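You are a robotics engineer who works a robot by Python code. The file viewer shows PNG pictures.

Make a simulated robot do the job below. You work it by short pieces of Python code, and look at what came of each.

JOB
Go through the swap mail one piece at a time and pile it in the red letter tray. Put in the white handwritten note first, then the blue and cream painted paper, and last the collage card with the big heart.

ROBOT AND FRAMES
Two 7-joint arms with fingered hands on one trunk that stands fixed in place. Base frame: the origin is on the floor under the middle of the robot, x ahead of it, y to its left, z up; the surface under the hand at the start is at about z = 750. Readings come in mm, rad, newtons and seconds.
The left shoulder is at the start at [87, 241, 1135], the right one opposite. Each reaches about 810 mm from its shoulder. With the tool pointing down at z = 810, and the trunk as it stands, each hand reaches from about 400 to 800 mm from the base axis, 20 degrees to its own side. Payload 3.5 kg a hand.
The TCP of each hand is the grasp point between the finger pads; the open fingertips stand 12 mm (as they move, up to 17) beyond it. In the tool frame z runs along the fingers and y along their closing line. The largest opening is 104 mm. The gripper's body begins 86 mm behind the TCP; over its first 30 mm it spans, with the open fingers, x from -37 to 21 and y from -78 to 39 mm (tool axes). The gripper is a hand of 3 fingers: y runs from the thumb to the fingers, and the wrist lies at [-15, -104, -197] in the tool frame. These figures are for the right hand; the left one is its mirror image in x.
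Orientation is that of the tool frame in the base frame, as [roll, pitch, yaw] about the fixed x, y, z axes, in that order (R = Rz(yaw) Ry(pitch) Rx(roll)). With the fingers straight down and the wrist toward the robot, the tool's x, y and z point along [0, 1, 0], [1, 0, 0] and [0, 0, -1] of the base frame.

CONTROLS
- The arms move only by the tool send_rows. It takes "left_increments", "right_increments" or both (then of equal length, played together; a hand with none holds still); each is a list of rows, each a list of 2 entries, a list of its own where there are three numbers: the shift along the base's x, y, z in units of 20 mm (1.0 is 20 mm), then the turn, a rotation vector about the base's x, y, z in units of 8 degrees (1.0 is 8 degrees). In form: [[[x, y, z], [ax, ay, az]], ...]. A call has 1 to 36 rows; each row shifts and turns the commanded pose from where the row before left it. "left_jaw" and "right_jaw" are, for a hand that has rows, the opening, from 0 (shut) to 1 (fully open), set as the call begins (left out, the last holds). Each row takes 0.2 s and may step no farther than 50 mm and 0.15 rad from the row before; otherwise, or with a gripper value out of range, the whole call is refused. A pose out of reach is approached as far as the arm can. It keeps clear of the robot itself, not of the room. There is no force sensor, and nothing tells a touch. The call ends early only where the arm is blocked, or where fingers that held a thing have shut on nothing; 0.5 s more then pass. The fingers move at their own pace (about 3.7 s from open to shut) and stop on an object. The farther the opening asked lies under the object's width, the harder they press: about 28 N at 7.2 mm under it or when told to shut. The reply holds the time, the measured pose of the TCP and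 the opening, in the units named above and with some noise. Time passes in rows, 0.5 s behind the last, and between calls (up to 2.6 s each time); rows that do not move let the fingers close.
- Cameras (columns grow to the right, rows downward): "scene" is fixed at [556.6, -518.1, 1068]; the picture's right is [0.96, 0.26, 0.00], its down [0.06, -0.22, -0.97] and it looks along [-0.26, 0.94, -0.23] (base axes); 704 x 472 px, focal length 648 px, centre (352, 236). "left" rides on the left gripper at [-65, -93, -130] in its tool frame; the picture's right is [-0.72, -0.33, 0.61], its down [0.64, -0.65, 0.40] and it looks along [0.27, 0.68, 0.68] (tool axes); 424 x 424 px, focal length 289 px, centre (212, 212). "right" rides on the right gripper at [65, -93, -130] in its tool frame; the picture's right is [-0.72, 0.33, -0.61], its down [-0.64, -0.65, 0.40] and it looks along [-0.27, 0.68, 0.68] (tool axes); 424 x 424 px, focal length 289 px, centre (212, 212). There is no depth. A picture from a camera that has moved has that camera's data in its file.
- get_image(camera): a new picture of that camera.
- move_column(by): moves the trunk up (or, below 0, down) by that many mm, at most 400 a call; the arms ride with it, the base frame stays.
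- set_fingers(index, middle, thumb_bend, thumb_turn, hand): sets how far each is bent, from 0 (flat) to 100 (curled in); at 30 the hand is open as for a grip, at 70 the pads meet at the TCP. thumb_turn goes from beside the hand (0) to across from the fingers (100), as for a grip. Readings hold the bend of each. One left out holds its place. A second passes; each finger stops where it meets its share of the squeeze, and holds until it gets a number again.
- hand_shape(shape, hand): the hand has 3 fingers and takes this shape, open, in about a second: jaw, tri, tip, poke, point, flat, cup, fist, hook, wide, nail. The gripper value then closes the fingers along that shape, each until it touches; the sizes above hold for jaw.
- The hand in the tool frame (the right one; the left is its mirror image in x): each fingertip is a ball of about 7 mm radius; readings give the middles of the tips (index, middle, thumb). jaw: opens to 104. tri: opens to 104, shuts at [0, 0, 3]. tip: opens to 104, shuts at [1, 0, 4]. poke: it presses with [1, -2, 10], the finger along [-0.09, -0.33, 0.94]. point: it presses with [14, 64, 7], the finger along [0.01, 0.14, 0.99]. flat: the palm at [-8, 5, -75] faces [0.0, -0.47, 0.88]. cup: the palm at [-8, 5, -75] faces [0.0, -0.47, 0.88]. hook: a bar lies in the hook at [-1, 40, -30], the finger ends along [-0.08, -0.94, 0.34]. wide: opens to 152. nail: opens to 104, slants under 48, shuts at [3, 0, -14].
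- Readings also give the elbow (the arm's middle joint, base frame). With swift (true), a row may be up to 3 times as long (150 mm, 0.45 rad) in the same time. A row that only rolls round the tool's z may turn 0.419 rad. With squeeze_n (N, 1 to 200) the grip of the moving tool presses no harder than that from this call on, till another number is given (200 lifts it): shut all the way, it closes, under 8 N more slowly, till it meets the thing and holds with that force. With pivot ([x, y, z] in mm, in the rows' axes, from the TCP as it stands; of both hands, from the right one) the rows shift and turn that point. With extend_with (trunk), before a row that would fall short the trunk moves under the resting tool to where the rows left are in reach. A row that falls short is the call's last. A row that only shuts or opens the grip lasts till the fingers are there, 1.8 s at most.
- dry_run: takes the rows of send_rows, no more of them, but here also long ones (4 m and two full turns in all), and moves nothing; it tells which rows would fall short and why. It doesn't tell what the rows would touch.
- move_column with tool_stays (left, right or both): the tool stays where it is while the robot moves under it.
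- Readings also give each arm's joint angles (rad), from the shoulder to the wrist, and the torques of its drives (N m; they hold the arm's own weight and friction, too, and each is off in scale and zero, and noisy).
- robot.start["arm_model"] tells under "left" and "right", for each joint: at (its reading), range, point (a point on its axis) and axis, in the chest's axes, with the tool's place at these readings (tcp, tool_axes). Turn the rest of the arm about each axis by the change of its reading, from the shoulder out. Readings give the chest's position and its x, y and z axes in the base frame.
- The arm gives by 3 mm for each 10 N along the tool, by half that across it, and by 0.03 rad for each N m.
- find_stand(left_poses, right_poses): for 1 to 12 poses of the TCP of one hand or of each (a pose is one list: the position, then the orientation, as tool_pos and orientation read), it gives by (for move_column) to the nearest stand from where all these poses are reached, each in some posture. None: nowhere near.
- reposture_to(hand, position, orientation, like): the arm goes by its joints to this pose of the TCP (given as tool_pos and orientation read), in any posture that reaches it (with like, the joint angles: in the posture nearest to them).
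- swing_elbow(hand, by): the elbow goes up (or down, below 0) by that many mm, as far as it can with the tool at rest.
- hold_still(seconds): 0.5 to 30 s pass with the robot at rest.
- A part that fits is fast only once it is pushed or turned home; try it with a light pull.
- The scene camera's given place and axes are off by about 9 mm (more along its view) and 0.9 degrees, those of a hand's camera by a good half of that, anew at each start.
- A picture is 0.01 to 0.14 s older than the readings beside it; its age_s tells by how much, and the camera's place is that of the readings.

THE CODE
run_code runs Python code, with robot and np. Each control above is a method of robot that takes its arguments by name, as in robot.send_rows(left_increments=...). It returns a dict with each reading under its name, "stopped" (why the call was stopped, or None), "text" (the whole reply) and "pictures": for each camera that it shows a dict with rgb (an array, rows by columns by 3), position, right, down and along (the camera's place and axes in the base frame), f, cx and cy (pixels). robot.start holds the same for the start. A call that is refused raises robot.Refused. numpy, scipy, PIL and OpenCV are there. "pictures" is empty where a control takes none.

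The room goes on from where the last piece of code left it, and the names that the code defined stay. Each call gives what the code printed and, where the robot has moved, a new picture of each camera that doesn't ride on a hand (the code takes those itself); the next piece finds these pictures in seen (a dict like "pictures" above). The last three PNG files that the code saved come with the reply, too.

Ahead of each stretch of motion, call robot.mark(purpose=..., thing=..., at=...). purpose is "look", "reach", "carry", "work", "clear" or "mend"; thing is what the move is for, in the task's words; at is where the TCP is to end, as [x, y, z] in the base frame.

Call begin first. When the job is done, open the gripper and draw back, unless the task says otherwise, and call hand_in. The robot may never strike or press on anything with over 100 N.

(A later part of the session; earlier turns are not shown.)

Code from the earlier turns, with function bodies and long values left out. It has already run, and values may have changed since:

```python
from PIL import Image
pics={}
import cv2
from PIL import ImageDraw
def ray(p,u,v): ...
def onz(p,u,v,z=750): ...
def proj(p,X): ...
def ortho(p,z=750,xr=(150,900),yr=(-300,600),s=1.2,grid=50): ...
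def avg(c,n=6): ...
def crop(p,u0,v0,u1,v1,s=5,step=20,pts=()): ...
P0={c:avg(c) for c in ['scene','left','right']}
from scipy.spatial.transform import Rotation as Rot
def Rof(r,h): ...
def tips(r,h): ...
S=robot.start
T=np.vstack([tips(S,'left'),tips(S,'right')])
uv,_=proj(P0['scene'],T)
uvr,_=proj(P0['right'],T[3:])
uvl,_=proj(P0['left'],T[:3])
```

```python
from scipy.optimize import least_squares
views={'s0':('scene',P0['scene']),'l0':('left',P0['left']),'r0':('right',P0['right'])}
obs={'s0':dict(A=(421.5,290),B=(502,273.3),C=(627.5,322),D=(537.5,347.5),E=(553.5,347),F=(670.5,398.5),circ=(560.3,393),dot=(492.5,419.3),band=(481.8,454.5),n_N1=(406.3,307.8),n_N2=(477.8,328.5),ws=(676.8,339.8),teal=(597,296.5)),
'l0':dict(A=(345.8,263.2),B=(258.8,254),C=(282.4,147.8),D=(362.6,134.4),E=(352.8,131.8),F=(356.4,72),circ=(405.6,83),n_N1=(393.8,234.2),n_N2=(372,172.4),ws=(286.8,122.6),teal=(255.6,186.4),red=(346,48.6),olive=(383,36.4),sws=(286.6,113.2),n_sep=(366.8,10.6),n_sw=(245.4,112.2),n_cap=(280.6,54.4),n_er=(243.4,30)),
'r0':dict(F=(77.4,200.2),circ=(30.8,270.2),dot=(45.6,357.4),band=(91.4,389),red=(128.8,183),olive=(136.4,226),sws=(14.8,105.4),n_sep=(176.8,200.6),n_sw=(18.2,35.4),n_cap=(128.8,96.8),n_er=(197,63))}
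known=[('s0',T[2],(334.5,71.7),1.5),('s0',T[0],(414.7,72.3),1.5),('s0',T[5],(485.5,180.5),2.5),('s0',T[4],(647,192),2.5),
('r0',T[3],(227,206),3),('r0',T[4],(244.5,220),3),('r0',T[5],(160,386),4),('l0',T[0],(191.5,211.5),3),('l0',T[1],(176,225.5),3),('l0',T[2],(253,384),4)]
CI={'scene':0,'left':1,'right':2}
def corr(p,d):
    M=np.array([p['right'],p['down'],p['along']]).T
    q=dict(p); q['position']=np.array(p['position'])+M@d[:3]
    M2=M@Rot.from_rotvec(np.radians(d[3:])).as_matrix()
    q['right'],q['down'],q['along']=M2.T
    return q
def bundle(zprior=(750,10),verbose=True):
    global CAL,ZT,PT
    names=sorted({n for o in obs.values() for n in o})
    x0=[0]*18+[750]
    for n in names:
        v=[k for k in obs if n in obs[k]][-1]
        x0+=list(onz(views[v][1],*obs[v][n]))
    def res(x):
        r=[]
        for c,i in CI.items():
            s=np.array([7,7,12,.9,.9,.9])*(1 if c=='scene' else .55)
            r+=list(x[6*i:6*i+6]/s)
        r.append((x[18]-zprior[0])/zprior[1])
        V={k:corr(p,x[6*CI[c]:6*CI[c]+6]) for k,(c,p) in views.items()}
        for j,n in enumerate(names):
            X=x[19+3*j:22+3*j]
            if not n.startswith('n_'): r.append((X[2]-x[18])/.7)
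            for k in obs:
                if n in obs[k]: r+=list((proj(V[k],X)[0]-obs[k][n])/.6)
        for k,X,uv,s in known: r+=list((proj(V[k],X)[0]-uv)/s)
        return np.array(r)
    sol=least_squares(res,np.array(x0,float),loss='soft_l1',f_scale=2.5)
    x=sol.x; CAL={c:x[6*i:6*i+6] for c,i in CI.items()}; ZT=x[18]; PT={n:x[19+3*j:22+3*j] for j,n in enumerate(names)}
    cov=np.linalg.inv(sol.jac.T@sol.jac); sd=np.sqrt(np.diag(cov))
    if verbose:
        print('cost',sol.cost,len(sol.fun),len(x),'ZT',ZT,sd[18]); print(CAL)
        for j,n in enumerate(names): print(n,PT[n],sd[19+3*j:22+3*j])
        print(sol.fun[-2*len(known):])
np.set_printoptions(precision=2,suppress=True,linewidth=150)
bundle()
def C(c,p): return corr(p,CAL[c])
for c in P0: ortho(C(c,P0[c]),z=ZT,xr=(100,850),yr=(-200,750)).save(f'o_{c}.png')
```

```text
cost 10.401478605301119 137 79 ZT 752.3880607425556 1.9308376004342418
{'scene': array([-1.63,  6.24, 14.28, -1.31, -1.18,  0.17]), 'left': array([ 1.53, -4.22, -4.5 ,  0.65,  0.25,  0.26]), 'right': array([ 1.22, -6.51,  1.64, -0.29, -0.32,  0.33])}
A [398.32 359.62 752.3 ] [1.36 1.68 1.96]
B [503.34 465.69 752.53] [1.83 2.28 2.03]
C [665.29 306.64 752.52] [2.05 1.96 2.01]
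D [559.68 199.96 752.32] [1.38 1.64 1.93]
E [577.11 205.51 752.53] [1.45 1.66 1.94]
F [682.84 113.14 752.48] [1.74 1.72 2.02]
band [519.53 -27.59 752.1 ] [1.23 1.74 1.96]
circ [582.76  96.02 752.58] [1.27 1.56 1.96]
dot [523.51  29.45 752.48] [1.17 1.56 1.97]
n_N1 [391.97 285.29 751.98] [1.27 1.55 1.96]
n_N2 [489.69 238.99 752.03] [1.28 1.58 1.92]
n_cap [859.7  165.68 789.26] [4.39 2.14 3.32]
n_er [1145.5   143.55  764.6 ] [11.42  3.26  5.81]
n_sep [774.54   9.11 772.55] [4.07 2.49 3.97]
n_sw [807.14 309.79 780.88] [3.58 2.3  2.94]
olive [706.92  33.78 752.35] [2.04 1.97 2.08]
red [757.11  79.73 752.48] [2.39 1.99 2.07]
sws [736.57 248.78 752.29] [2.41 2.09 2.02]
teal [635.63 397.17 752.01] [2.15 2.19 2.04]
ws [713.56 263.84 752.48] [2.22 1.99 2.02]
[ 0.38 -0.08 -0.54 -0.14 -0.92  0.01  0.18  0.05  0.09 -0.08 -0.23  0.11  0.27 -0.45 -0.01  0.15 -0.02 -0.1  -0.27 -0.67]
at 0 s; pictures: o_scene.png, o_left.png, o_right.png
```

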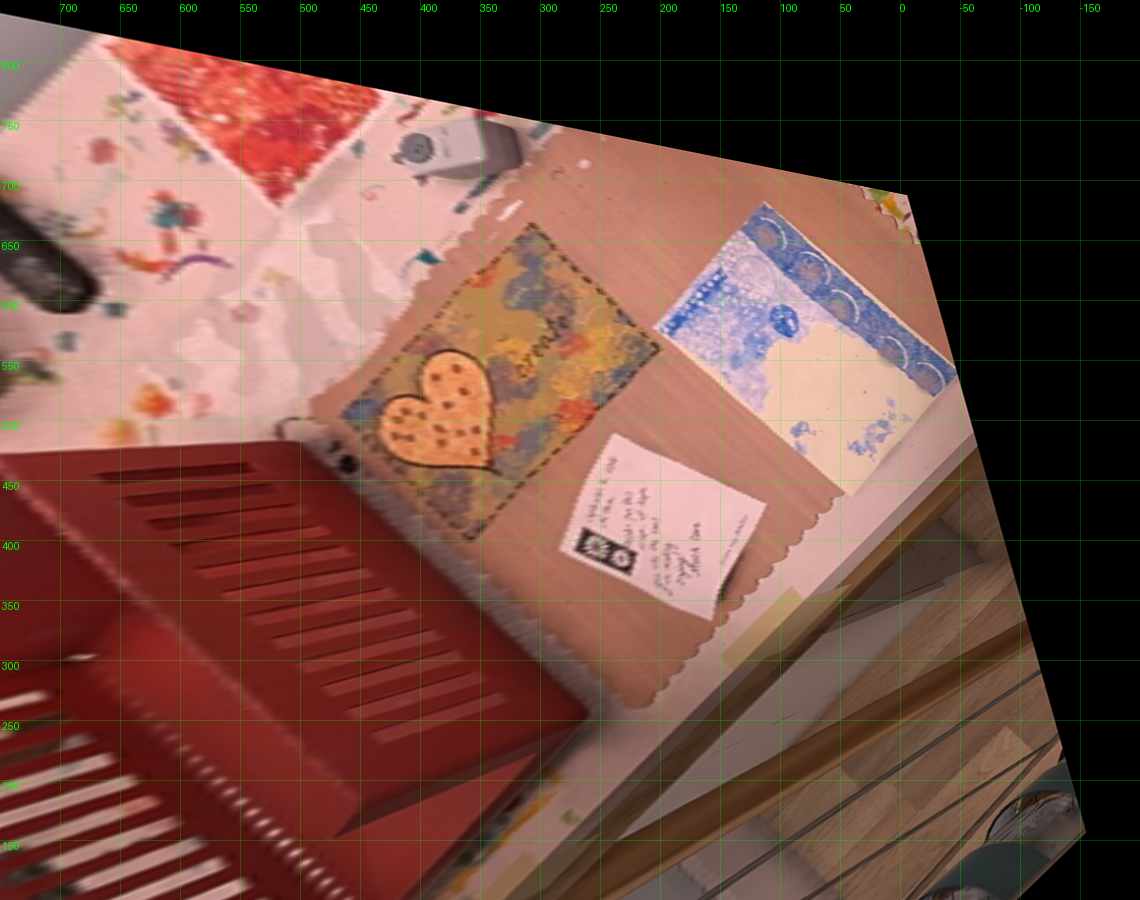

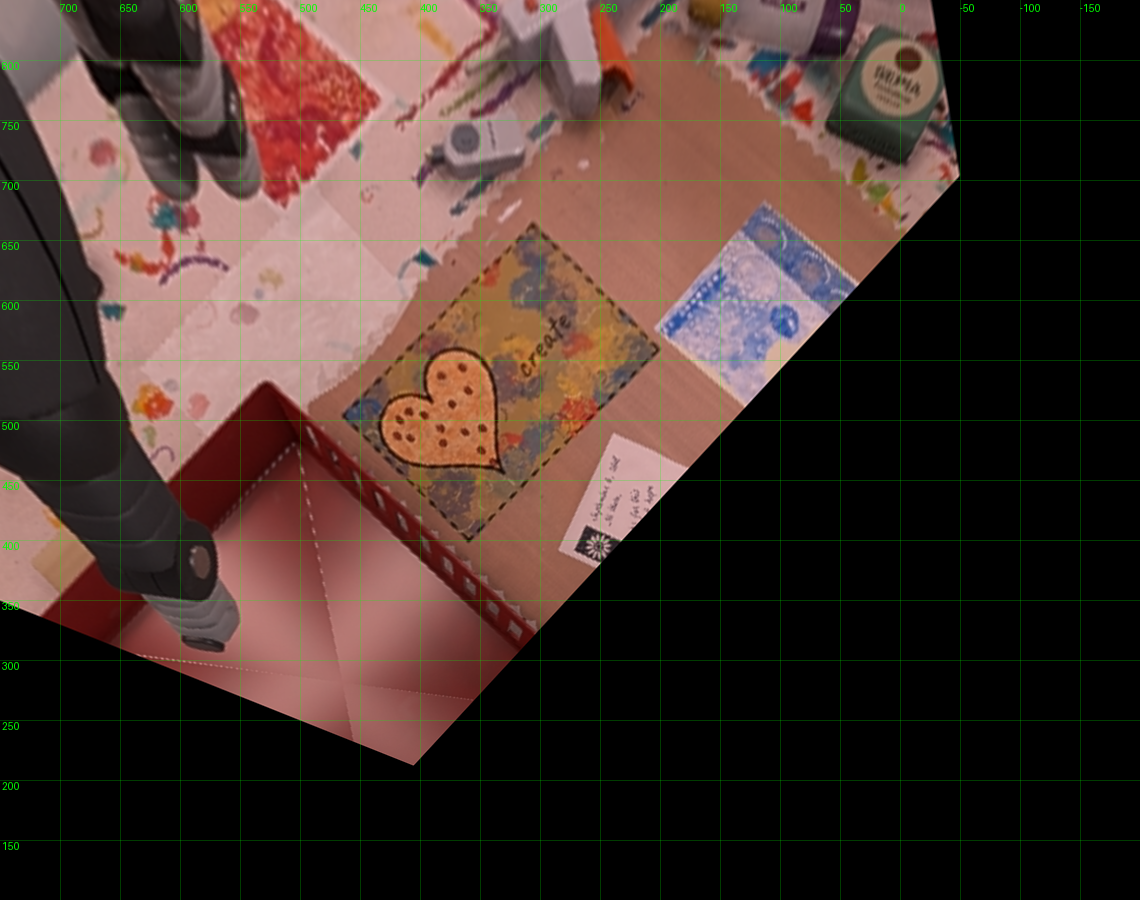

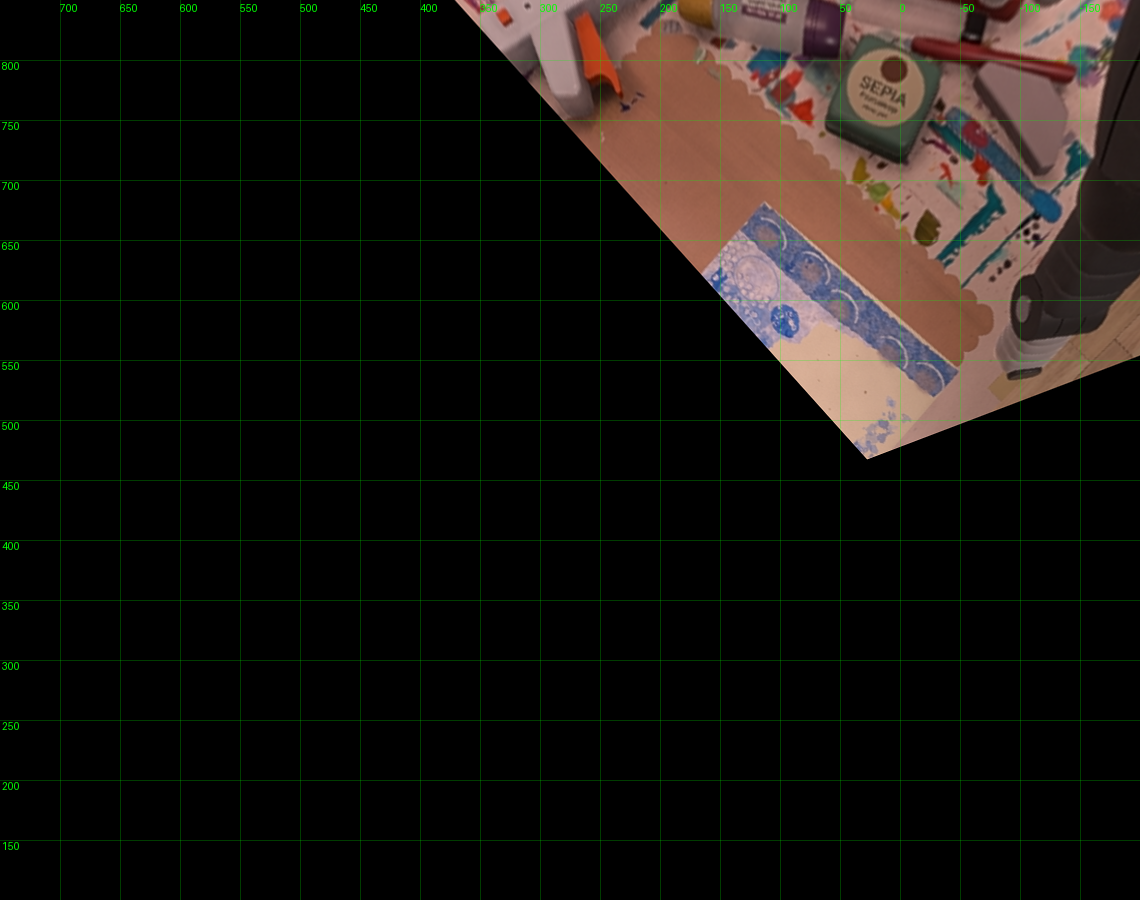

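```python
crop(P0['scene'],160,180,520,330,s=5).save('a.png')
crop(P0['scene'],160,220,480,472,s=5).save('b.png')
crop(P0['scene'],310,295,490,385,s=9,step=10).save('c.png')
```

```text
at 0 s; pictures: a.png, b.png, c.png
```

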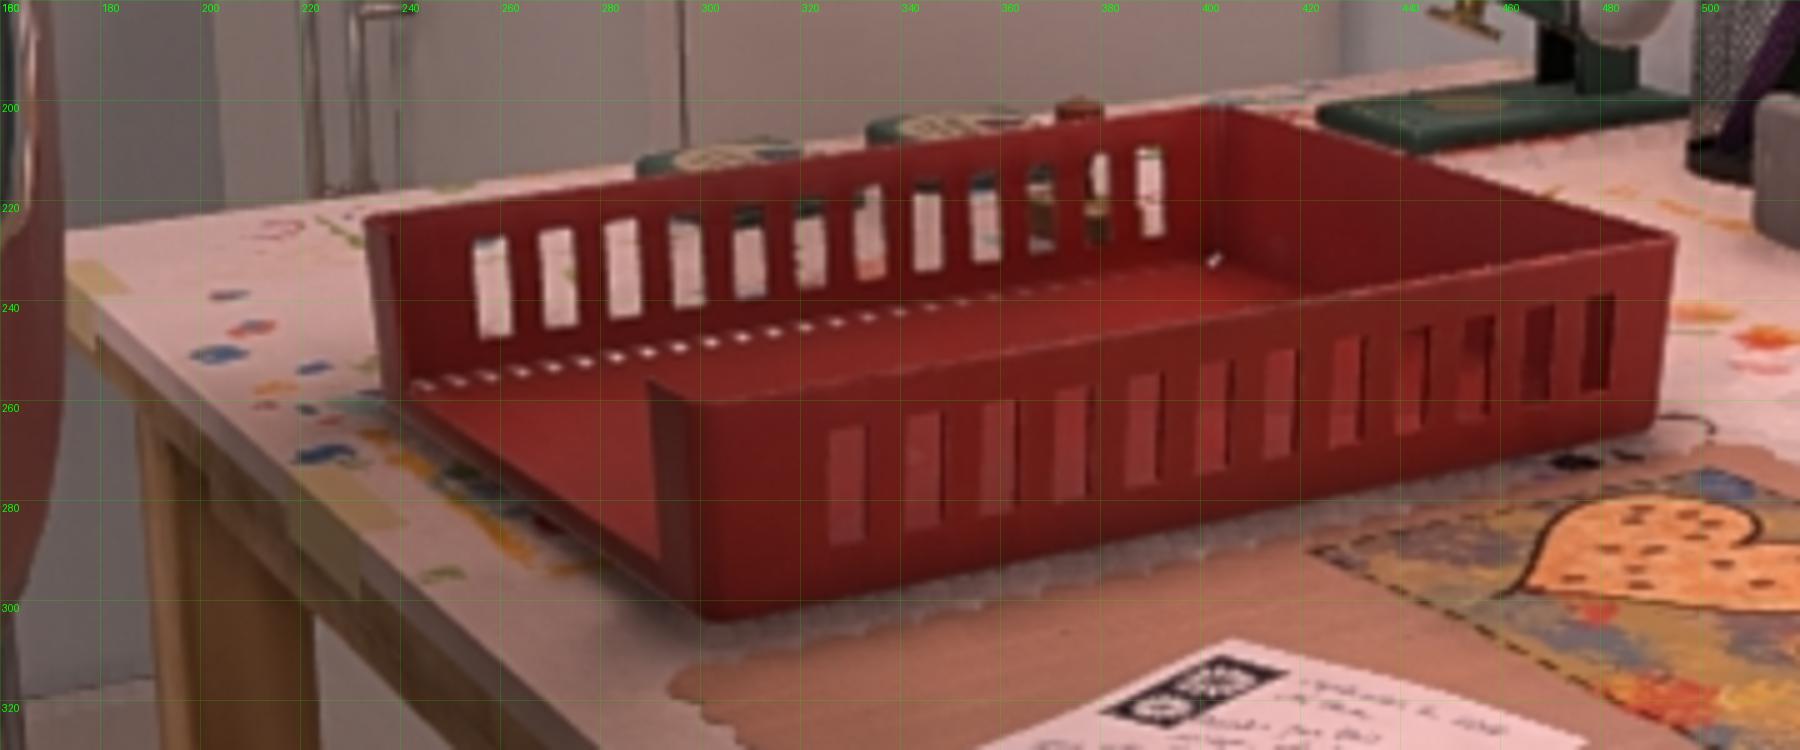

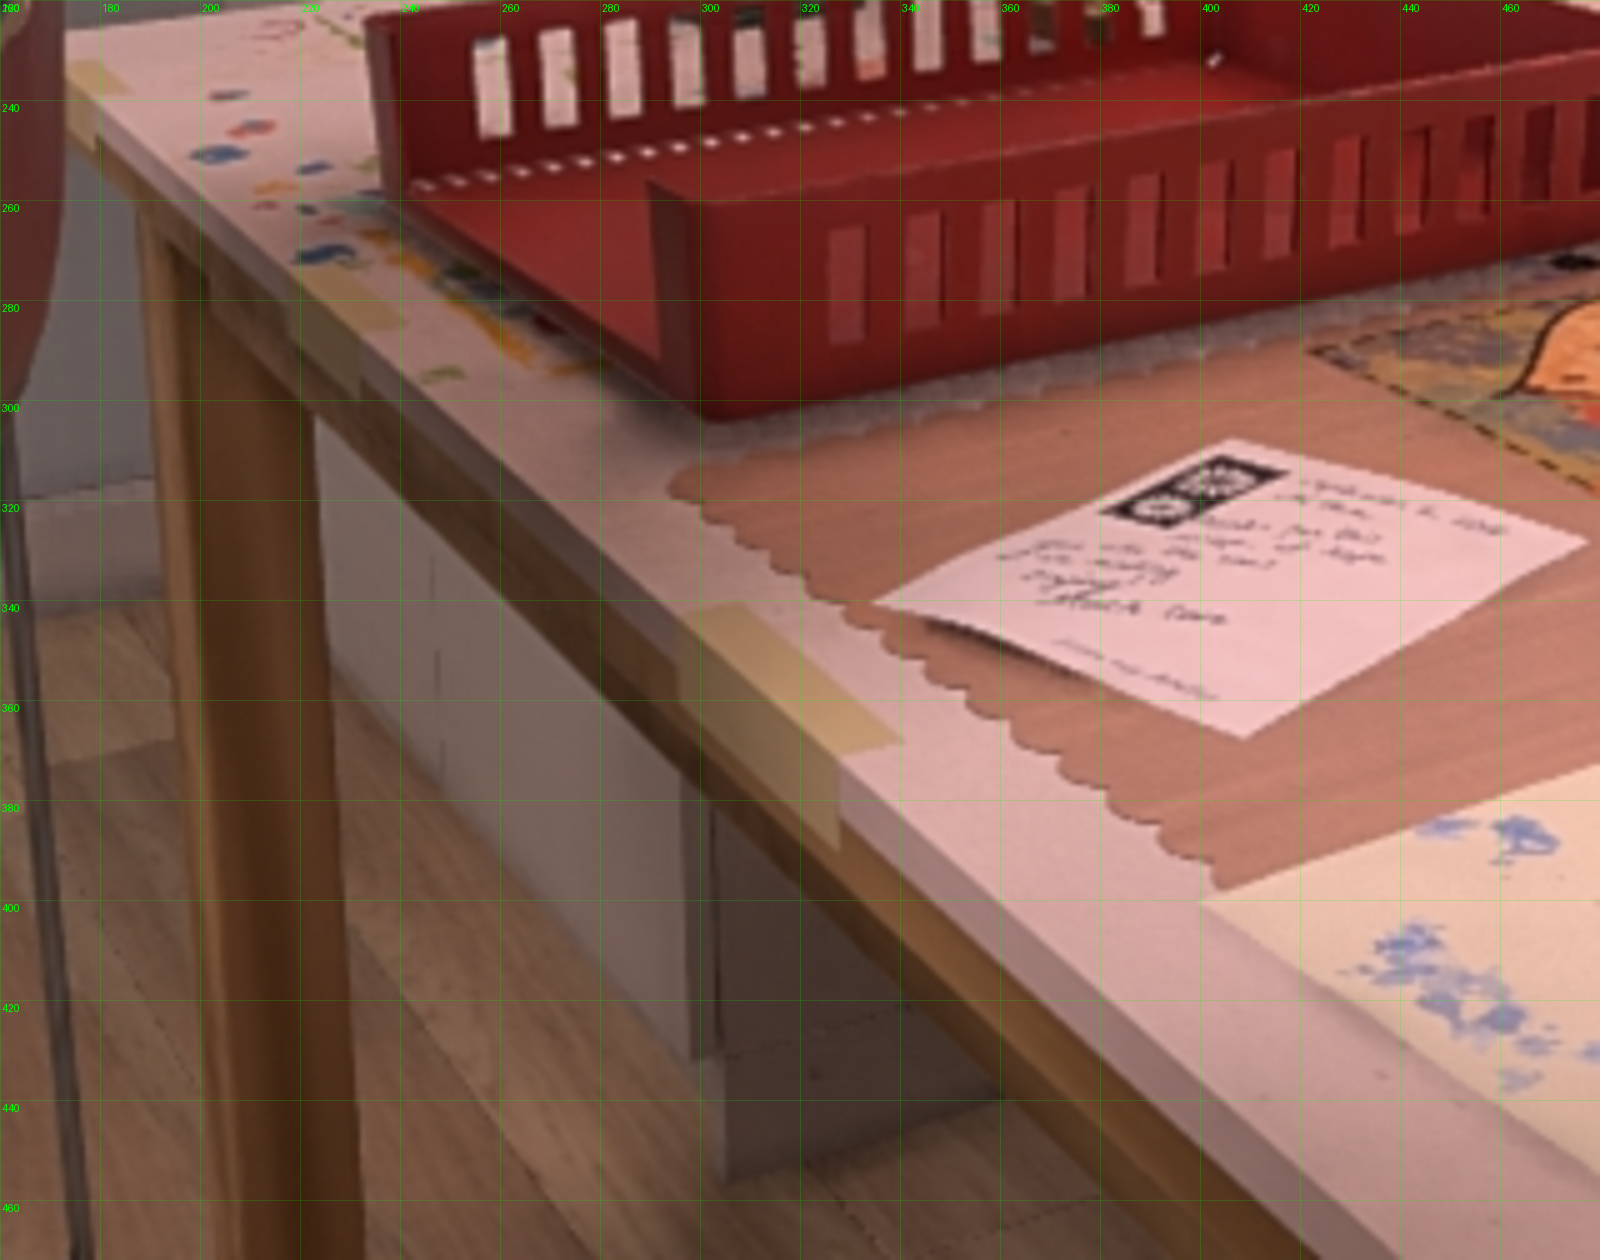

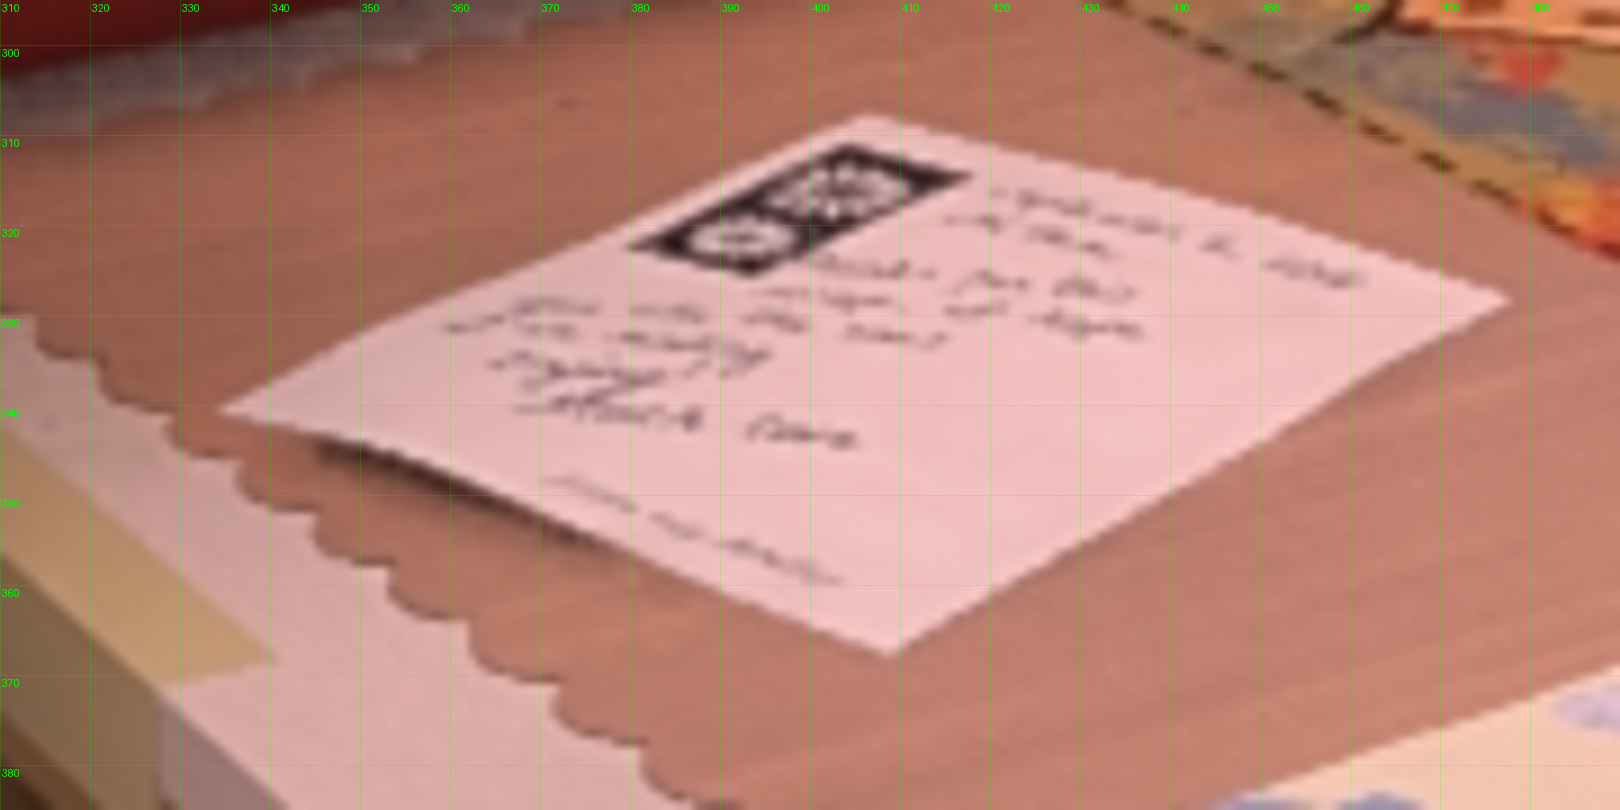

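```python
ps=C('scene',P0['scene']); pl=C('left',P0['left']); pr=C('right',P0['right'])
Z0=751.5
E=np.array([onz(ps,u,v,Z0) for u,v in [(440,472),(327.7,371),(295.5,343),(232,287),(179.5,239.5)]]); print(E)
c0=E[:,:2].mean(0); e=np.linalg.svd(E[:,:2]-c0)[2][0]; e*=np.sign(e[1]); n=np.array([e[1],-e[0]])
NE=c0@n; AZ=np.degrees(np.arctan2(n[1],n[0])); print(n,e,NE,AZ,E[:,:2]@n)
nv=np.r_[n,0]; ev=np.r_[e,0]; zv=np.array([0,0,1.])
def W(d,s,z): return nv*(NE+d)+ev*s+zv*z
def TF(X): X=np.asarray(X,float); return np.stack([X@nv-NE,X@ev,X[...,2]],-1)
for k in 'ABCDEF': print(k,TF(PT[k]))
print('G',TF(onz(ps,400,400.5,ZT)),'H',TF(onz(pr,120.6,377,ZT)))
for k,uv in dict(N1=(406.3,307.8),N2=(477.8,328.5),N3=(408.8,367.8),N4=(334.3,340.3)).items(): print(k,TF(onz(ps,*uv,ZT)),TF(onz(ps,*uv,ZT+7)))
for k,uv in dict(FR=(302,304.5),BR=(490.5,265.5),FL=(237,260.5)).items(): print(k,TF(onz(ps,*uv,Z0)))
for z in (808,812,816):
    print(z,[TF(onz(ps,*uv,z))[:2] for uv in [(300,260.5),(495.5,226.5),(404,200.5),(233,223.3),(289.5,256)]],TF(onz(pl,227,261.5,z)))
print('floor corner',[ (TF(onz(pl,247.5,276,z))) for z in (752,755)])
def Rt(az,th,roll=0):
    a,t=np.radians([az,th]); f=np.array([np.cos(a),np.sin(a),0])
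    z=f*np.cos(t)-zv*np.sin(t); y=f*np.sin(t)+zv*np.cos(t)
    return Rot.from_rotvec(f*np.radians(roll)).as_matrix()@np.array([np.cross(y,z),y,z]).T
def pose(p,R): return list(map(float,p))+list(map(float,Rot.from_matrix(R).as_euler('xyz')))
cur={h:(np.array(S[h+'_tool_pos']),Rof(S,h)) for h in ('left','right')}
def longrows(h,wps):
    p,R=cur[h]; rows=[]
    for q,Q in wps:
        rows.append([list((q-p)/20),list(np.degrees(Rot.from_matrix(Q@R.T).as_rotvec())/8)]); p,R=q,Q
    return rows
def dry(h,wps): return robot.dry_run(**{h+'_increments':longrows(h,wps)})
r=dry('right',[(W(120,-150,830),Rt(80,90)),(W(120,-150,762),Rt(80,90)),(W(10,-180,762),Rt(80,90)),(W(-30,-180,762),Rt(85,35)),(W(-20,-180,900),Rt(85,35)),(W(130,125,900),Rt(95,45)),(W(130,125,785),Rt(95,60))])
print(r)
r=dry('left',[(W(120,-150,860),Rt(0,90)),(W(120,-150,762),Rt(0,90)),(W(10,-180,762),Rt(-20,90)),(W(-30,-180,762),Rt(-35,35)),(W(-20,-180,900),Rt(-35,35)),(W(130,125,900),Rt(20,45)),(W(130,125,785),Rt(45,50))])
print(r['text'])
```

```text
[[490.16 -59.87 751.5 ]
 [349.76  83.07 751.5 ]
 [291.18 141.17 751.5 ]
 [129.7  302.92 751.5 ]
 [-88.96 525.1  751.5 ]]
[0.71 0.7 ] [-0.7   0.71] 306.17572627985794 44.75061787830835 [305.95 306.87 306.18 305.38 306.5 ]
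A [229.88 -25.03 752.3 ]
B [379.14 -23.64 752.53]
C [ 382.17 -250.61  752.52]
D [ 232.07 -252.02  752.32]
E [ 248.36 -260.35  752.53]
F [ 258.41 -400.38  752.48]
G [  32.36 -278.21  752.39] H [  43.56 -416.57  752.39]
N1 [172.08 -74.31 752.39] [161.96 -89.72 759.39]
N2 [ 208.99 -175.77  752.39] [ 198.02 -188.85  759.39]
N3 [  77.83 -224.05  752.39] [  69.86 -236.03  759.39]
N4 [  41.68 -121.76  752.39] [  34.53 -136.07  759.39]
FR [ 58.35   7.18 751.5 ]
BR [393.46  20.01 751.5 ]
FL [ 49.36 249.93 751.5 ]
808 [array([64.51, 23.76]), array([418.8,  41.7]), array([407.13, 296.65]), array([ 55.52, 279.77]), array([60.74, 50.9 ])] [400.38   9.76 808.  ]
812 [array([59.16, 11.44]), array([407.79,  29.1 ]), array([396.31, 279.98]), array([ 50.31, 263.37]), array([55.45, 38.15])] [397.13  10.58 812.  ]
816 [array([53.81, -0.88]), array([396.78,  16.49]), array([385.49, 263.31]), array([ 45.1 , 246.96]), array([50.15, 25.4 ])] [393.87  11.41 816.  ]
floor corner [array([391.77,  18.67, 752.  ]), array([389.7 ,  19.14, 755.  ])]
{'stopped': None, 'text': "right hand would fall short: row 7 (row 7: the arm would meet the robot's body; short by 113.0 mm and 0.262 rad; no clear posture reaches the last pose from here; with extend_with the robot looks for a place from which the rows are in reach)\nright fingertips at the last pose, as now bent (base frame): [[212.0, 447.0, 812.0], [229.0, 450.0, 811.0], [227.0, 346.0, 754.0]]", 'right hand would fall short': "row 7 (row 7: the arm would meet the robot's body; short by 113.0 mm and 0.262 rad; no clear posture reaches the last pose from here; with extend_with the robot looks for a place from which the rows are in reach)", 'right fingertips at the last pose, as now bent (base frame)': [[212.0, 447.0, 812.0], [229.0, 450.0, 811.0], [227.0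, 346.0, 754.0]], 'pictures': {}}
left hand would fall short: row 1, 2, 3, 4, 5, 6, 7 (row 1: joint 4 at its end (1 is at the shoulder); short by 278.0 mm and 0.0 rad; another posture of the arm reaches the last pose; with extend_with the robot looks for a place from which the rows are in reach)
left fingertips at the last pose, as now bent (base frame): [[258.0, 423.0, 819.0], [247.0, 436.0, 819.0], [190.0, 364.0, 745.0]]
at 0 s; pictures: scene
```

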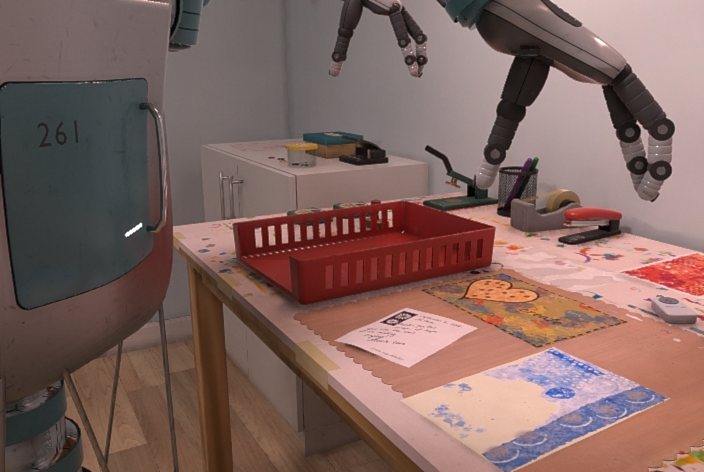

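```python
import time
t0=time.time()
r=robot.find_stand(right_poses=[pose(W(160,130,790),Rt(100,60))]); print(r, time.time()-t0)
def fs(h,p,R):
    r=robot.find_stand(**{h+'_poses':[pose(p,R)]})
    return r.get('by', r['text'])
for d in (120,160,200):
    for th in (45,60,75):
        print('R',d,th,[(az,fs('right',W(d,130,790),Rt(az,th))) for az in (80,100,120,135)],time.time()-t0)
```

```text
{'stopped': None, 'text': 'by: None', 'by': None, 'pictures': {}} 0.11623358726501465
R 120 45 [(80, None), (100, None), (120, None), (135, None)] 0.5722875595092773
R 120 60 [(80, None), (100, None), (120, None), (135, None)] 1.0368976593017578
R 120 75 [(80, None), (100, None), (120, None), (135, None)] 1.4813830852508545
R 160 45 [(80, None), (100, None), (120, None), (135, None)] 1.952467441558838
R 160 60 [(80, None), (100, None), (120, None), (135, None)] 2.4040398597717285
R 160 75 [(80, None), (100, None), (120, None), (135, None)] 2.8546900749206543
R 200 45 [(80, None), (100, None), (120, None), (135, None)] 3.306495189666748
R 200 60 [(80, None), (100, None), (120, None), (135, None)] 3.7464935779571533
R 200 75 [(80, None), (100, None), (120, None), (135, None)] 4.222694158554077
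at 0 s; pictures: scene
```

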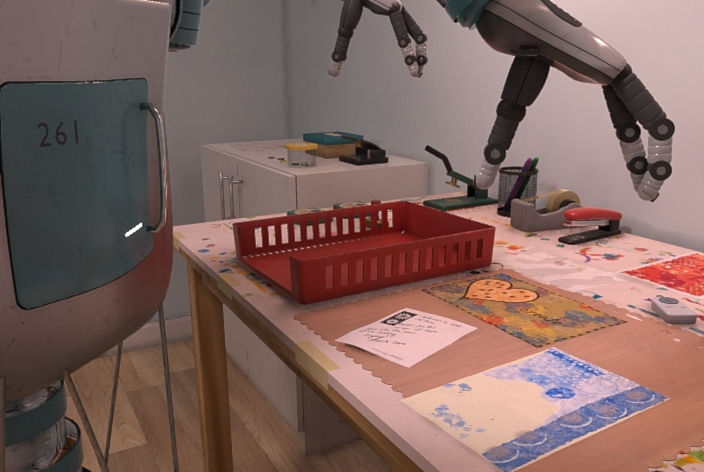

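```python
def short(h,wps):
    r=dry(h,wps); return r.get(h+' hand would fall short','OK')
for d in (160,220,300):
    for th in (50,70):
        for az in (90,110,135):
            print('R',d,th,az,fs('right',W(d,110,790),Rt(az,th)),short('right',[(W(100,-150,900),Rt(85,50)),(W(d,110,890),Rt(az,th)),(W(d,110,790),Rt(az,th))])[:130])
print()
for d in (80,130):
    for th in (35,50,70):
        print('L tray',d,th,[(az,fs('left',W(d,140,785),Rt(az,th))) for az in (-45,-25,0,25,45)])
for s in (-100,-180,-260,-340):
    for th in (20,35,50):
        print('L edge',s,th,[(az,fs('left',W(-30,s,765),Rt(az,th))) for az in (-55,-45,-30,-15,0)], 'R',[(az,fs('right',W(-30,s,765),Rt(az,th))) for az in (45,60,75,90,110)])
```

```text
R 160 50 90 None row 2, 3 (row 2: joint 2 at its end (1 is at the shoulder); short by 16.0 mm and 0.0 rad; no clear posture reaches the last pose f
R 160 50 110 None row 2, 3 (row 2: joint 2 at its end (1 is at the shoulder); short by 49.0 mm and 0.07 rad; no clear posture reaches the last pose 
R 160 50 135 None row 2, 3 (row 2: joint 2, 5 at its end (1 is at the shoulder); short by 90.0 mm and 0.279 rad; no clear posture reaches the last p
R 160 70 90 None row 2, 3 (row 2: joint 2 at its end (1 is at the shoulder); short by 55.0 mm and 0.07 rad; no clear posture reaches the last pose 
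R 160 70 110 None row 2, 3 (row 2: joint 2 at its end (1 is at the shoulder); short by 89.0 mm and 0.175 rad; no clear posture reaches the last pose
R 160 70 135 None row 2, 3 (row 2: joint 2, 5 at its end (1 is at the shoulder); short by 107.0 mm and 0.367 rad; no clear posture reaches the last 
R 220 50 90 None row 2, 3 (row 2: joint 2, 7 at its end (1 is at the shoulder); short by 60.0 mm and 0.017 rad; no clear posture reaches the last p
R 220 50 110 None row 2, 3 (row 2: joint 2, 5 at its end (1 is at the shoulder); short by 89.0 mm and 0.14 rad; no clear posture reaches the last po
R 220 50 135 None row 2, 3 (row 2: joint 2, 5 at its end (1 is at the shoulder); short by 122.0 mm and 0.384 rad; no clear posture reaches the last 
R 220 70 90 None row 2, 3 (row 2: joint 2 at its end (1 is at the shoulder); short by 87.0 mm and 0.105 rad; no clear posture reaches the last pose
R 220 70 110 None row 2, 3 (row 2: joint 2, 5 at its end (1 is at the shoulder); short by 116.0 mm and 0.227 rad; no clear posture reaches the last 
R 220 70 135 None row 2, 3 (row 2: joint 2, 5 at its end (1 is at the shoulder); short by 135.0 mm and 0.436 rad; no clear posture reaches the last 
R 300 50 90 None row 2, 3 (row 2: joint 2 at its end (1 is at the shoulder); short by 126.0 mm and 0.017 rad; no clear posture reaches the last pos
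R 300 50 110 None row 2, 3 (row 2: joint 2 at its end (1 is at the shoulder); short by 145.0 mm and 0.192 rad; no clear posture reaches the last pos
R 300 50 135 None row 2, 3 (row 2: joint 2, 5 at its end (1 is at the shoulder); short by 172.0 mm and 0.454 rad; no clear posture reaches the last 
R 300 70 90 None row 2, 3 (row 2: joint 2, 7 at its end (1 is at the shoulder); short by 143.0 mm and 0.157 rad; no clear posture reaches the last 
R 300 70 110 None row 2, 3 (row 2: joint 2, 5 at its end (1 is at the shoulder); short by 164.0 mm and 0.279 rad; no clear posture reaches the last 
R 300 70 135 None row 2, 3 (row 2: joint 2, 5 at its end (1 is at the shoulder); short by 180.0 mm and 0.506 rad; no clear posture reaches the last 

L tray 80 35 [(-45, 0.0), (-25, 0.0), (0, 0.0), (25, 0.0), (45, 0.0)]
L tray 80 50 [(-45, 0.0), (-25, 0.0), (0, 0.0), (25, 0.0), (45, 0.0)]
L tray 80 70 [(-45, 0.0), (-25, 0.0), (0, 0.0), (25, 100.0), (45, 100.0)]
L tray 130 35 [(-45, 0.0), (-25, 0.0), (0, 0.0), (25, 0.0), (45, 0.0)]
L tray 130 50 [(-45, 0.0), (-25, 0.0), (0, 0.0), (25, 0.0), (45, 0.0)]
L tray 130 70 [(-45, 0.0), (-25, 0.0), (0, 0.0), (25, 100.0), (45, 100.0)]
L edge -100 20 [(-55, 0.0), (-45, 0.0), (-30, 0.0), (-15, 0.0), (0, 0.0)] R [(45, 0.0), (60, 0.0), (75, 0.0), (90, 0.0), (110, -100.0)]
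L edge -100 35 [(-55, 0.0), (-45, 0.0), (-30, 0.0), (-15, 0.0), (0, 0.0)] R [(45, 0.0), (60, 0.0), (75, 0.0), (90, 0.0), (110, 0.0)]
L edge -100 50 [(-55, 0.0), (-45, 0.0), (-30, 0.0), (-15, 0.0), (0, 100.0)] R [(45, 100.0), (60, 0.0), (75, 0.0), (90, 0.0), (110, 0.0)]
L edge -180 20 [(-55, 0.0), (-45, 0.0), (-30, 0.0), (-15, 0.0), (0, 0.0)] R [(45, 0.0), (60, 0.0), (75, 0.0), (90, -100.0), (110, -100.0)]
L edge -180 35 [(-55, 0.0), (-45, 0.0), (-30, 0.0), (-15, 0.0), (0, 0.0)] R [(45, 0.0), (60, 0.0), (75, 0.0), (90, 0.0), (110, -100.0)]
L edge -180 50 [(-55, 0.0), (-45, 0.0), (-30, 0.0), (-15, 0.0), (0, 100.0)] R [(45, 0.0), (60, 0.0), (75, 0.0), (90, 0.0), (110, 0.0)]
L edge -260 20 [(-55, 0.0), (-45, 0.0), (-30, 0.0), (-15, 0.0), (0, 0.0)] R [(45, 0.0), (60, 0.0), (75, -100.0), (90, -100.0), (110, -100.0)]
L edge -260 35 [(-55, 0.0), (-45, 0.0), (-30, 0.0), (-15, 0.0), (0, 0.0)] R [(45, 0.0), (60, 0.0), (75, 0.0), (90, 0.0), (110, -100.0)]
L edge -260 50 [(-55, 0.0), (-45, 0.0), (-30, 0.0), (-15, 0.0), (0, 100.0)] R [(45, 0.0), (60, 0.0), (75, 0.0), (90, 0.0), (110, -100.0)]
L edge -340 20 [(-55, -100.0), (-45, 0.0), (-30, 0.0), (-15, -100.0), (0, -100.0)] R [(45, 0.0), (60, -100.0), (75, -100.0), (90, -100.0), (110, -200.0)]
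L edge -340 35 [(-55, 0.0), (-45, 0.0), (-30, 0.0), (-15, 0.0), (0, 0.0)] R [(45, 0.0), (60, 0.0), (75, 0.0), (90, -100.0), (110, -100.0)]
L edge -340 50 [(-55, 0.0), (-45, 0.0), (-30, 0.0), (-15, 0.0), (0, 0.0)] R [(45, 0.0), (60, 0.0), (75, 0.0), (90, 0.0), (110, -100.0)]
at 0 s; pictures: scene
```

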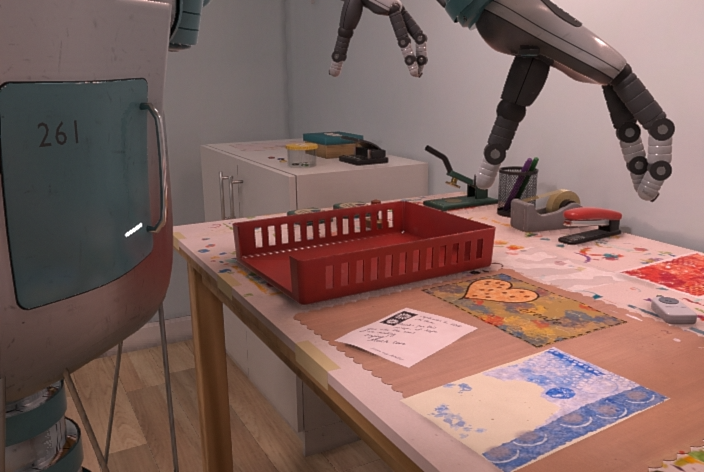

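```python
AM=S['arm_model']; chest=[np.array(S['chest position']),np.array(S['chest axes']).T]
def rod(a,t):
    K=np.array([[0,-a[2],a[1]],[a[2],0,-a[0]],[-a[1],a[0],0]]); return np.eye(3)+np.sin(t)*K+(1-np.cos(t))*K@K
MM={h:{k:np.array(v,float) for k,v in AM[h].items()} for h in AM}
def fk(h,q):
    m=MM[h]; R=np.eye(3); t=np.zeros(3); pts=[]; axs=[]
    for i in range(7):
        a=m['axis'][i]/np.linalg.norm(m['axis'][i]); p=m['point'][i]
        pts.append(R@p+t); axs.append(R@a)
        Ri=rod(a,q[i]-m['at'][i]); t=t+R@(p-Ri@p); R=R@Ri
    c,CR=chest
    return c+CR@(R@m['tcp']+t),CR@R@m['tool_axes'].T,c+np.array(pts)@CR.T,np.array(axs)@CR.T
def jac(h,q):
    p,R,pts,axs=fk(h,q); return np.vstack([np.cross(axs,p-pts).T,axs.T])
def ik(h,p,R,q0,it=60):
    q=np.array(q0,float); rg=MM[h]['range']
    for _ in range(it):
        p1,R1,pts,axs=fk(h,q); er=np.r_[p-p1,200*Rot.from_matrix(R@R1.T).as_rotvec()]
        if np.linalg.norm(er)<.3: break
        J=np.vstack([np.cross(axs,p1-pts).T,200*axs.T])
        dq=J.T@np.linalg.solve(J@J.T+100*np.eye(6),er); dq*=min(1,.4/np.abs(dq).max())
        q=np.clip(q+dq,rg[:,0]+.03,rg[:,1]-.03)
    return q,np.linalg.norm(er)
for h in ('left','right'):
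    p,R,pts,_=fk(h,S[h+'_joint angles']); print(p,R,pts)
rng=np.random.default_rng(0)
def sols(h,p,R,N=40):
    out=[]; rg=MM[h]['range']
    for _ in range(N):
        q,er=ik(h,p,R,rng.uniform(rg[:,0],rg[:,1]))
        if er<1: out.append(q)
    return sorted(out,key=lambda q:(np.sign(q[5]),q[2]))
for nm,p,R in [('edge',W(-30,-230,765),Rt(-25,30)),('tray',W(110,140,785),Rt(10,50)),('drag',W(120,-150,762),Rt(-10,90))]:
    print(nm,p)
    for q in sols('left',p,R):
        pts=fk('left',q)[2]; print(q,'elbow',pts[3],'wrist',pts[5])
```

```text
[ 314.69  414.68 1054.53] [[ 0.  1. -0.]
 [ 1. -0. -0.]
 [-0. -0. -1.]] [[  87.48  175.01 1134.85]
 [  87.45  242.01 1134.85]
 [  39.29  317.7  1146.62]
 [ -50.55  506.7  1186.91]
 [  38.16  499.09 1216.1 ]
 [ 210.67  429.97 1251.96]
 [ 243.65  429.92 1208.03]]
[568.04  13.05 973.24] [[-0.  1. -0.]
 [ 1.  0.  0.]
 [ 0. -0. -1.]] [[  87.62 -171.99 1134.85]
 [  87.64 -238.99 1134.85]
 [ 173.65 -255.81 1157.26]
 [ 380.92 -267.25 1205.44]
 [ 426.09 -185.54 1198.99]
 [ 463.69   -2.23 1170.5 ]
 [ 496.73   -2.18 1126.52]]
edge [358.06  31.09 765.  ]
[ 0.97  0.44 -2.3   1.91 -1.27 -1.7   2.02] elbow [272.25 350.19 920.48] wrist [162.3  139.03 773.22]
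[ 0.73  0.57 -1.98  1.91 -1.45 -1.44  1.96] elbow [214.33 383.7  898.98] wrist [162.26 139.07 773.23]
[ 0.29  0.63 -1.44  1.91 -1.7  -1.04  1.96] elbow [116.31 395.79 875.38] wrist [162.24 139.18 773.38]
[-0.19  0.43 -0.83  1.91 -2.2  -0.59  2.21] elbow [ -0.17 347.8  864.78] wrist [162.3  139.03 773.26]
[-0.34  0.27 -0.61  1.91 -2.66 -0.43  2.57] elbow [-41.9  305.3  868.25] wrist [162.28 139.03 773.25]
[-0.56 -0.37 -0.06  1.91  1.99 -0.73 -2.41] elbow [-82.02 130.86 909.6 ] wrist [162.25 139.19 773.16]
[-0.56 -0.37 -0.06  1.91  1.99 -0.73 -2.41] elbow [-82.02 130.86 909.6 ] wrist [162.25 139.2  773.16]
[ 0.61  0.61 -1.83  1.91  1.62  1.32 -1.19] elbow [187.21 391.71 891.03] wrist [162.3  139.01 773.22]
[ 0.03  0.56 -1.12  1.91  1.25  0.82 -1.11] elbow [ 57.64 381.   867.27] wrist [162.3  139.02 773.22]
[-0.13  0.48 -0.92  1.91  1.06  0.66 -1.  ] elbow [ 17.59 360.42 864.84] wrist [162.3  139.02 773.22]
[-0.5  -0.05 -0.31  1.91 -0.58  0.45  0.32] elbow [-81.74 219.1  884.52] wrist [162.31 139.02 773.21]
[-0.56 -0.37 -0.06  1.91 -1.15  0.73  0.73] elbow [-82.19 131.5  909.41] wrist [162.37 139.01 773.39]
[-0.56 -0.37 -0.06  1.91 -1.15  0.73  0.74] elbow [-82.03 130.86 909.6 ] wrist [162.25 139.2  773.14]
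[-0.56 -0.37 -0.06  1.91 -1.15  0.73  0.74] elbow [-82.03 130.86 909.6 ] wrist [162.24 139.23 773.13]
tray [197.   392.42 785.  ]
[ 0.73  1.4  -2.54  2.22 -1.46 -1.91  2.46] elbow [ 101.73  536.69 1065.78] wrist [ -9.14 371.37 868.94]
[ 0.73  1.4  -2.54  2.22 -1.46 -1.91  2.46] elbow [ 101.73  536.69 1065.78] wrist [ -9.15 371.37 868.95]
[ 0.74  1.4  -2.54  2.22 -1.46 -1.91  2.46] elbow [ 101.75  536.68 1065.77] wrist [ -9.08 371.36 868.92]
[ 0.71  1.41 -2.51  2.22 -1.47 -1.91  2.46] elbow [ 100.17  536.9  1066.38] wrist [ -9.38 371.37 868.99]
[-0.25  1.47 -1.48  2.22 -1.53 -1.76  2.45] elbow [  64.88  539.23 1080.42] wrist [ -9.25 371.39 869.  ]
[-0.85 -0.36  0.83  2.22  2.13 -0.73 -1.76] elbow [-152.79  154.39  972.3 ] wrist [ -9.24 371.37 869.01]
[-0.84 -0.37  0.84  2.22  2.11 -0.74 -1.75] elbow [-150.72  152.4   970.34] wrist [ -9.13 371.61 869.07]
[ 0.74  1.4  -2.54  2.22  1.68  1.91 -0.68] elbow [ 101.78  536.67 1065.72] wrist [ -9.13 371.35 868.94]
[-0.12  1.47 -1.62  2.22  1.62  1.78 -0.69] elbow [  68.44  539.23 1079.09] wrist [ -9.26 371.36 869.  ]
[-0.2   1.47 -1.53  2.22  1.62  1.77 -0.69] elbow [  66.26  539.23 1079.89] wrist [ -9.26 371.37 868.99]
[-0.22  1.47 -1.5   2.22  1.61  1.76 -0.69] elbow [  65.51  539.23 1080.21] wrist [ -9.23 371.35 869.05]
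[-0.45  1.47 -1.26  2.22  1.6   1.74 -0.69] elbow [  59.05  539.09 1082.45] wrist [ -9.24 371.36 869.01]
[-0.84 -0.37  0.85  2.22 -1.03  0.74  1.4 ] elbow [-150.35  152.45  969.79] wrist [ -8.9  372.08 869.19]
[ 2.39  1.69  2.2   2.22  1.59  1.7  -0.69] elbow [  48.78  538.52 1085.9 ] wrist [ -9.25 371.36 869.  ]
[ 2.25  1.71  2.35  2.22  1.58  1.67 -0.69] elbow [  42.41  537.95 1087.94] wrist [ -9.25 371.35 869.01]
[ 2.09  1.74  2.54  2.22  1.56  1.63 -0.69] elbow [  31.88  536.65 1091.13] wrist [ -9.35 371.35 869.02]
[ 2.09  1.74  2.54  2.22  1.56  1.63 -0.69] elbow [  31.87  536.65 1091.14] wrist [ -9.39 371.35 869.03]
[ 2.09  1.74  2.54  2.22  1.56  1.63 -0.69] elbow [  31.86  536.64 1091.14] wrist [ -9.42 371.34 869.04]
drag [408.26 193.51 762.  ]
[ 1.84  0.81 -2.45  2.33  0.22 -1.07  1.93] elbow [ 309.99  447.61 1130.98] wrist [308.07 226.51 959.3 ]
[ 1.46  0.99 -1.99  2.33  0.26 -1.14  1.58] elbow [ 262.36  480.29 1068.2 ] wrist [308.05 226.51 959.25]
[ 0.52  0.93 -0.92  2.33  0.27 -1.3   1.  ] elbow [168.93 469.3  951.8 ] wrist [308.05 226.51 959.24]
[ 0.35  0.82 -0.71  2.33  0.26 -1.34  0.84] elbow [143.8  450.08 921.91] wrist [308.06 226.5  959.24]
[ 0.24  0.72 -0.57  2.33  0.24 -1.37  0.7 ] elbow [124.2  428.86 899.17] wrist [308.05 226.5  959.25]
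[ 0.21  0.68 -0.53  2.33  0.23 -1.38  0.66] elbow [118.4  421.29 892.55] wrist [308.06 226.5  959.24]
[ 0.16  0.6  -0.45  2.33  0.21 -1.41  0.56] elbow [105.42 401.7  877.97] wrist [308.05 226.5  959.24]
[ 0.08  0.44 -0.32  2.33  0.18 -1.44  0.38] elbow [ 85.81 362.42 856.81] wrist [308.06 226.5  959.24]
[ 0.01  0.09 -0.11  2.33  0.09 -1.49 -0.  ] elbow [ 60.94 267.13 834.06] wrist [307.98 226.5  959.27]
[ 0.01 -0.37  0.14  2.33 -0.05 -1.5  -0.5 ] elbow [ 65.91 136.18 851.74] wrist [308.06 226.57 959.24]
at 0 s; pictures: none, as the robot has not moved
```

```python
def clearp(h,p,R):
    t=short(h,[(p,R)])
    if t=='OK': return 'OK'
    if 'another posture of the arm reaches' in t: return 'post'
    return 'X:'+t.split('rad;')[-1][:0]+('h' if 'trunk' in t.split('rad;')[-1] else '')
print(short('left',[(W(-25,-180,765),Rt(20,30))]))
for s in (-120,-180,-240,-300,-360):
    for th in (15,30,45):
        print('edge',s,th,[(az,clearp('left',W(-25,s,765),Rt(az,th))) for az in (-45,-35,-25,-15,-5,5)])
for d in (90,130,170):
    for th in (30,40,50,60):
        print('tray',d,th,[(az,clearp('left',W(d,170,785),Rt(az,th))) for az in (-30,-15,0,15,30,45)])
```

```text
row 1 (row 1: joint 4 at its end (1 is at the shoulder); short by 437.0 mm and 1.065 rad; another posture of the arm reaches the last pose; with extend_with the robot looks for a place from which the rows are in reach)
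edge -120 15 [(-45, 'post'), (-35, 'post'), (-25, 'post'), (-15, 'post'), (-5, 'post'), (5, 'X:h')]
edge -120 30 [(-45, 'post'), (-35, 'post'), (-25, 'post'), (-15, 'post'), (-5, 'post'), (5, 'post')]
edge -120 45 [(-45, 'post'), (-35, 'post'), (-25, 'post'), (-15, 'post'), (-5, 'post'), (5, 'X:h')]
edge -180 15 [(-45, 'post'), (-35, 'post'), (-25, 'post'), (-15, 'post'), (-5, 'post'), (5, 'X:h')]
edge -180 30 [(-45, 'post'), (-35, 'post'), (-25, 'post'), (-15, 'post'), (-5, 'post'), (5, 'post')]
edge -180 45 [(-45, 'post'), (-35, 'post'), (-25, 'post'), (-15, 'post'), (-5, 'X:h'), (5, 'X:h')]
edge -240 15 [(-45, 'post'), (-35, 'post'), (-25, 'post'), (-15, 'post'), (-5, 'post'), (5, 'post')]
edge -240 30 [(-45, 'post'), (-35, 'post'), (-25, 'post'), (-15, 'post'), (-5, 'post'), (5, 'post')]
edge -240 45 [(-45, 'post'), (-35, 'post'), (-25, 'post'), (-15, 'post'), (-5, 'post'), (5, 'X:h')]
edge -300 15 [(-45, 'post'), (-35, 'post'), (-25, 'post'), (-15, 'post'), (-5, 'post'), (5, 'post')]
edge -300 30 [(-45, 'post'), (-35, 'post'), (-25, 'post'), (-15, 'post'), (-5, 'post'), (5, 'post')]
edge -300 45 [(-45, 'post'), (-35, 'post'), (-25, 'post'), (-15, 'post'), (-5, 'post'), (5, 'post')]
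edge -360 15 [(-45, 'post'), (-35, 'post'), (-25, 'post'), (-15, 'post'), (-5, 'post'), (5, 'post')]
edge -360 30 [(-45, 'post'), (-35, 'post'), (-25, 'post'), (-15, 'post'), (-5, 'post'), (5, 'post')]
edge -360 45 [(-45, 'post'), (-35, 'post'), (-25, 'post'), (-15, 'post'), (-5, 'post'), (5, 'post')]
tray 90 30 [(-30, 'post'), (-15, 'post'), (0, 'post'), (15, 'post'), (30, 'post'), (45, 'post')]
tray 90 40 [(-30, 'post'), (-15, 'post'), (0, 'post'), (15, 'post'), (30, 'post'), (45, 'post')]
tray 90 50 [(-30, 'post'), (-15, 'post'), (0, 'post'), (15, 'post'), (30, 'post'), (45, 'post')]
tray 90 60 [(-30, 'post'), (-15, 'post'), (0, 'post'), (15, 'post'), (30, 'post'), (45, 'post')]
tray 130 30 [(-30, 'post'), (-15, 'post'), (0, 'post'), (15, 'post'), (30, 'post'), (45, 'post')]
tray 130 40 [(-30, 'post'), (-15, 'post'), (0, 'post'), (15, 'post'), (30, 'post'), (45, 'post')]
tray 130 50 [(-30, 'post'), (-15, 'post'), (0, 'post'), (15, 'post'), (30, 'post'), (45, 'post')]
tray 130 60 [(-30, 'post'), (-15, 'post'), (0, 'post'), (15, 'post'), (30, 'post'), (45, 'post')]
tray 170 30 [(-30, 'post'), (-15, 'post'), (0, 'post'), (15, 'post'), (30, 'post'), (45, 'post')]
tray 170 40 [(-30, 'OK'), (-15, 'post'), (0, 'post'), (15, 'post'), (30, 'post'), (45, 'post')]
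tray 170 50 [(-30, 'OK'), (-15, 'post'), (0, 'post'), (15, 'post'), (30, 'post'), (45, 'post')]
tray 170 60 [(-30, 'OK'), (-15, 'post'), (0, 'post'), (15, 'post'), (30, 'post'), (45, 'post')]
at 0 s; pictures: scene
```

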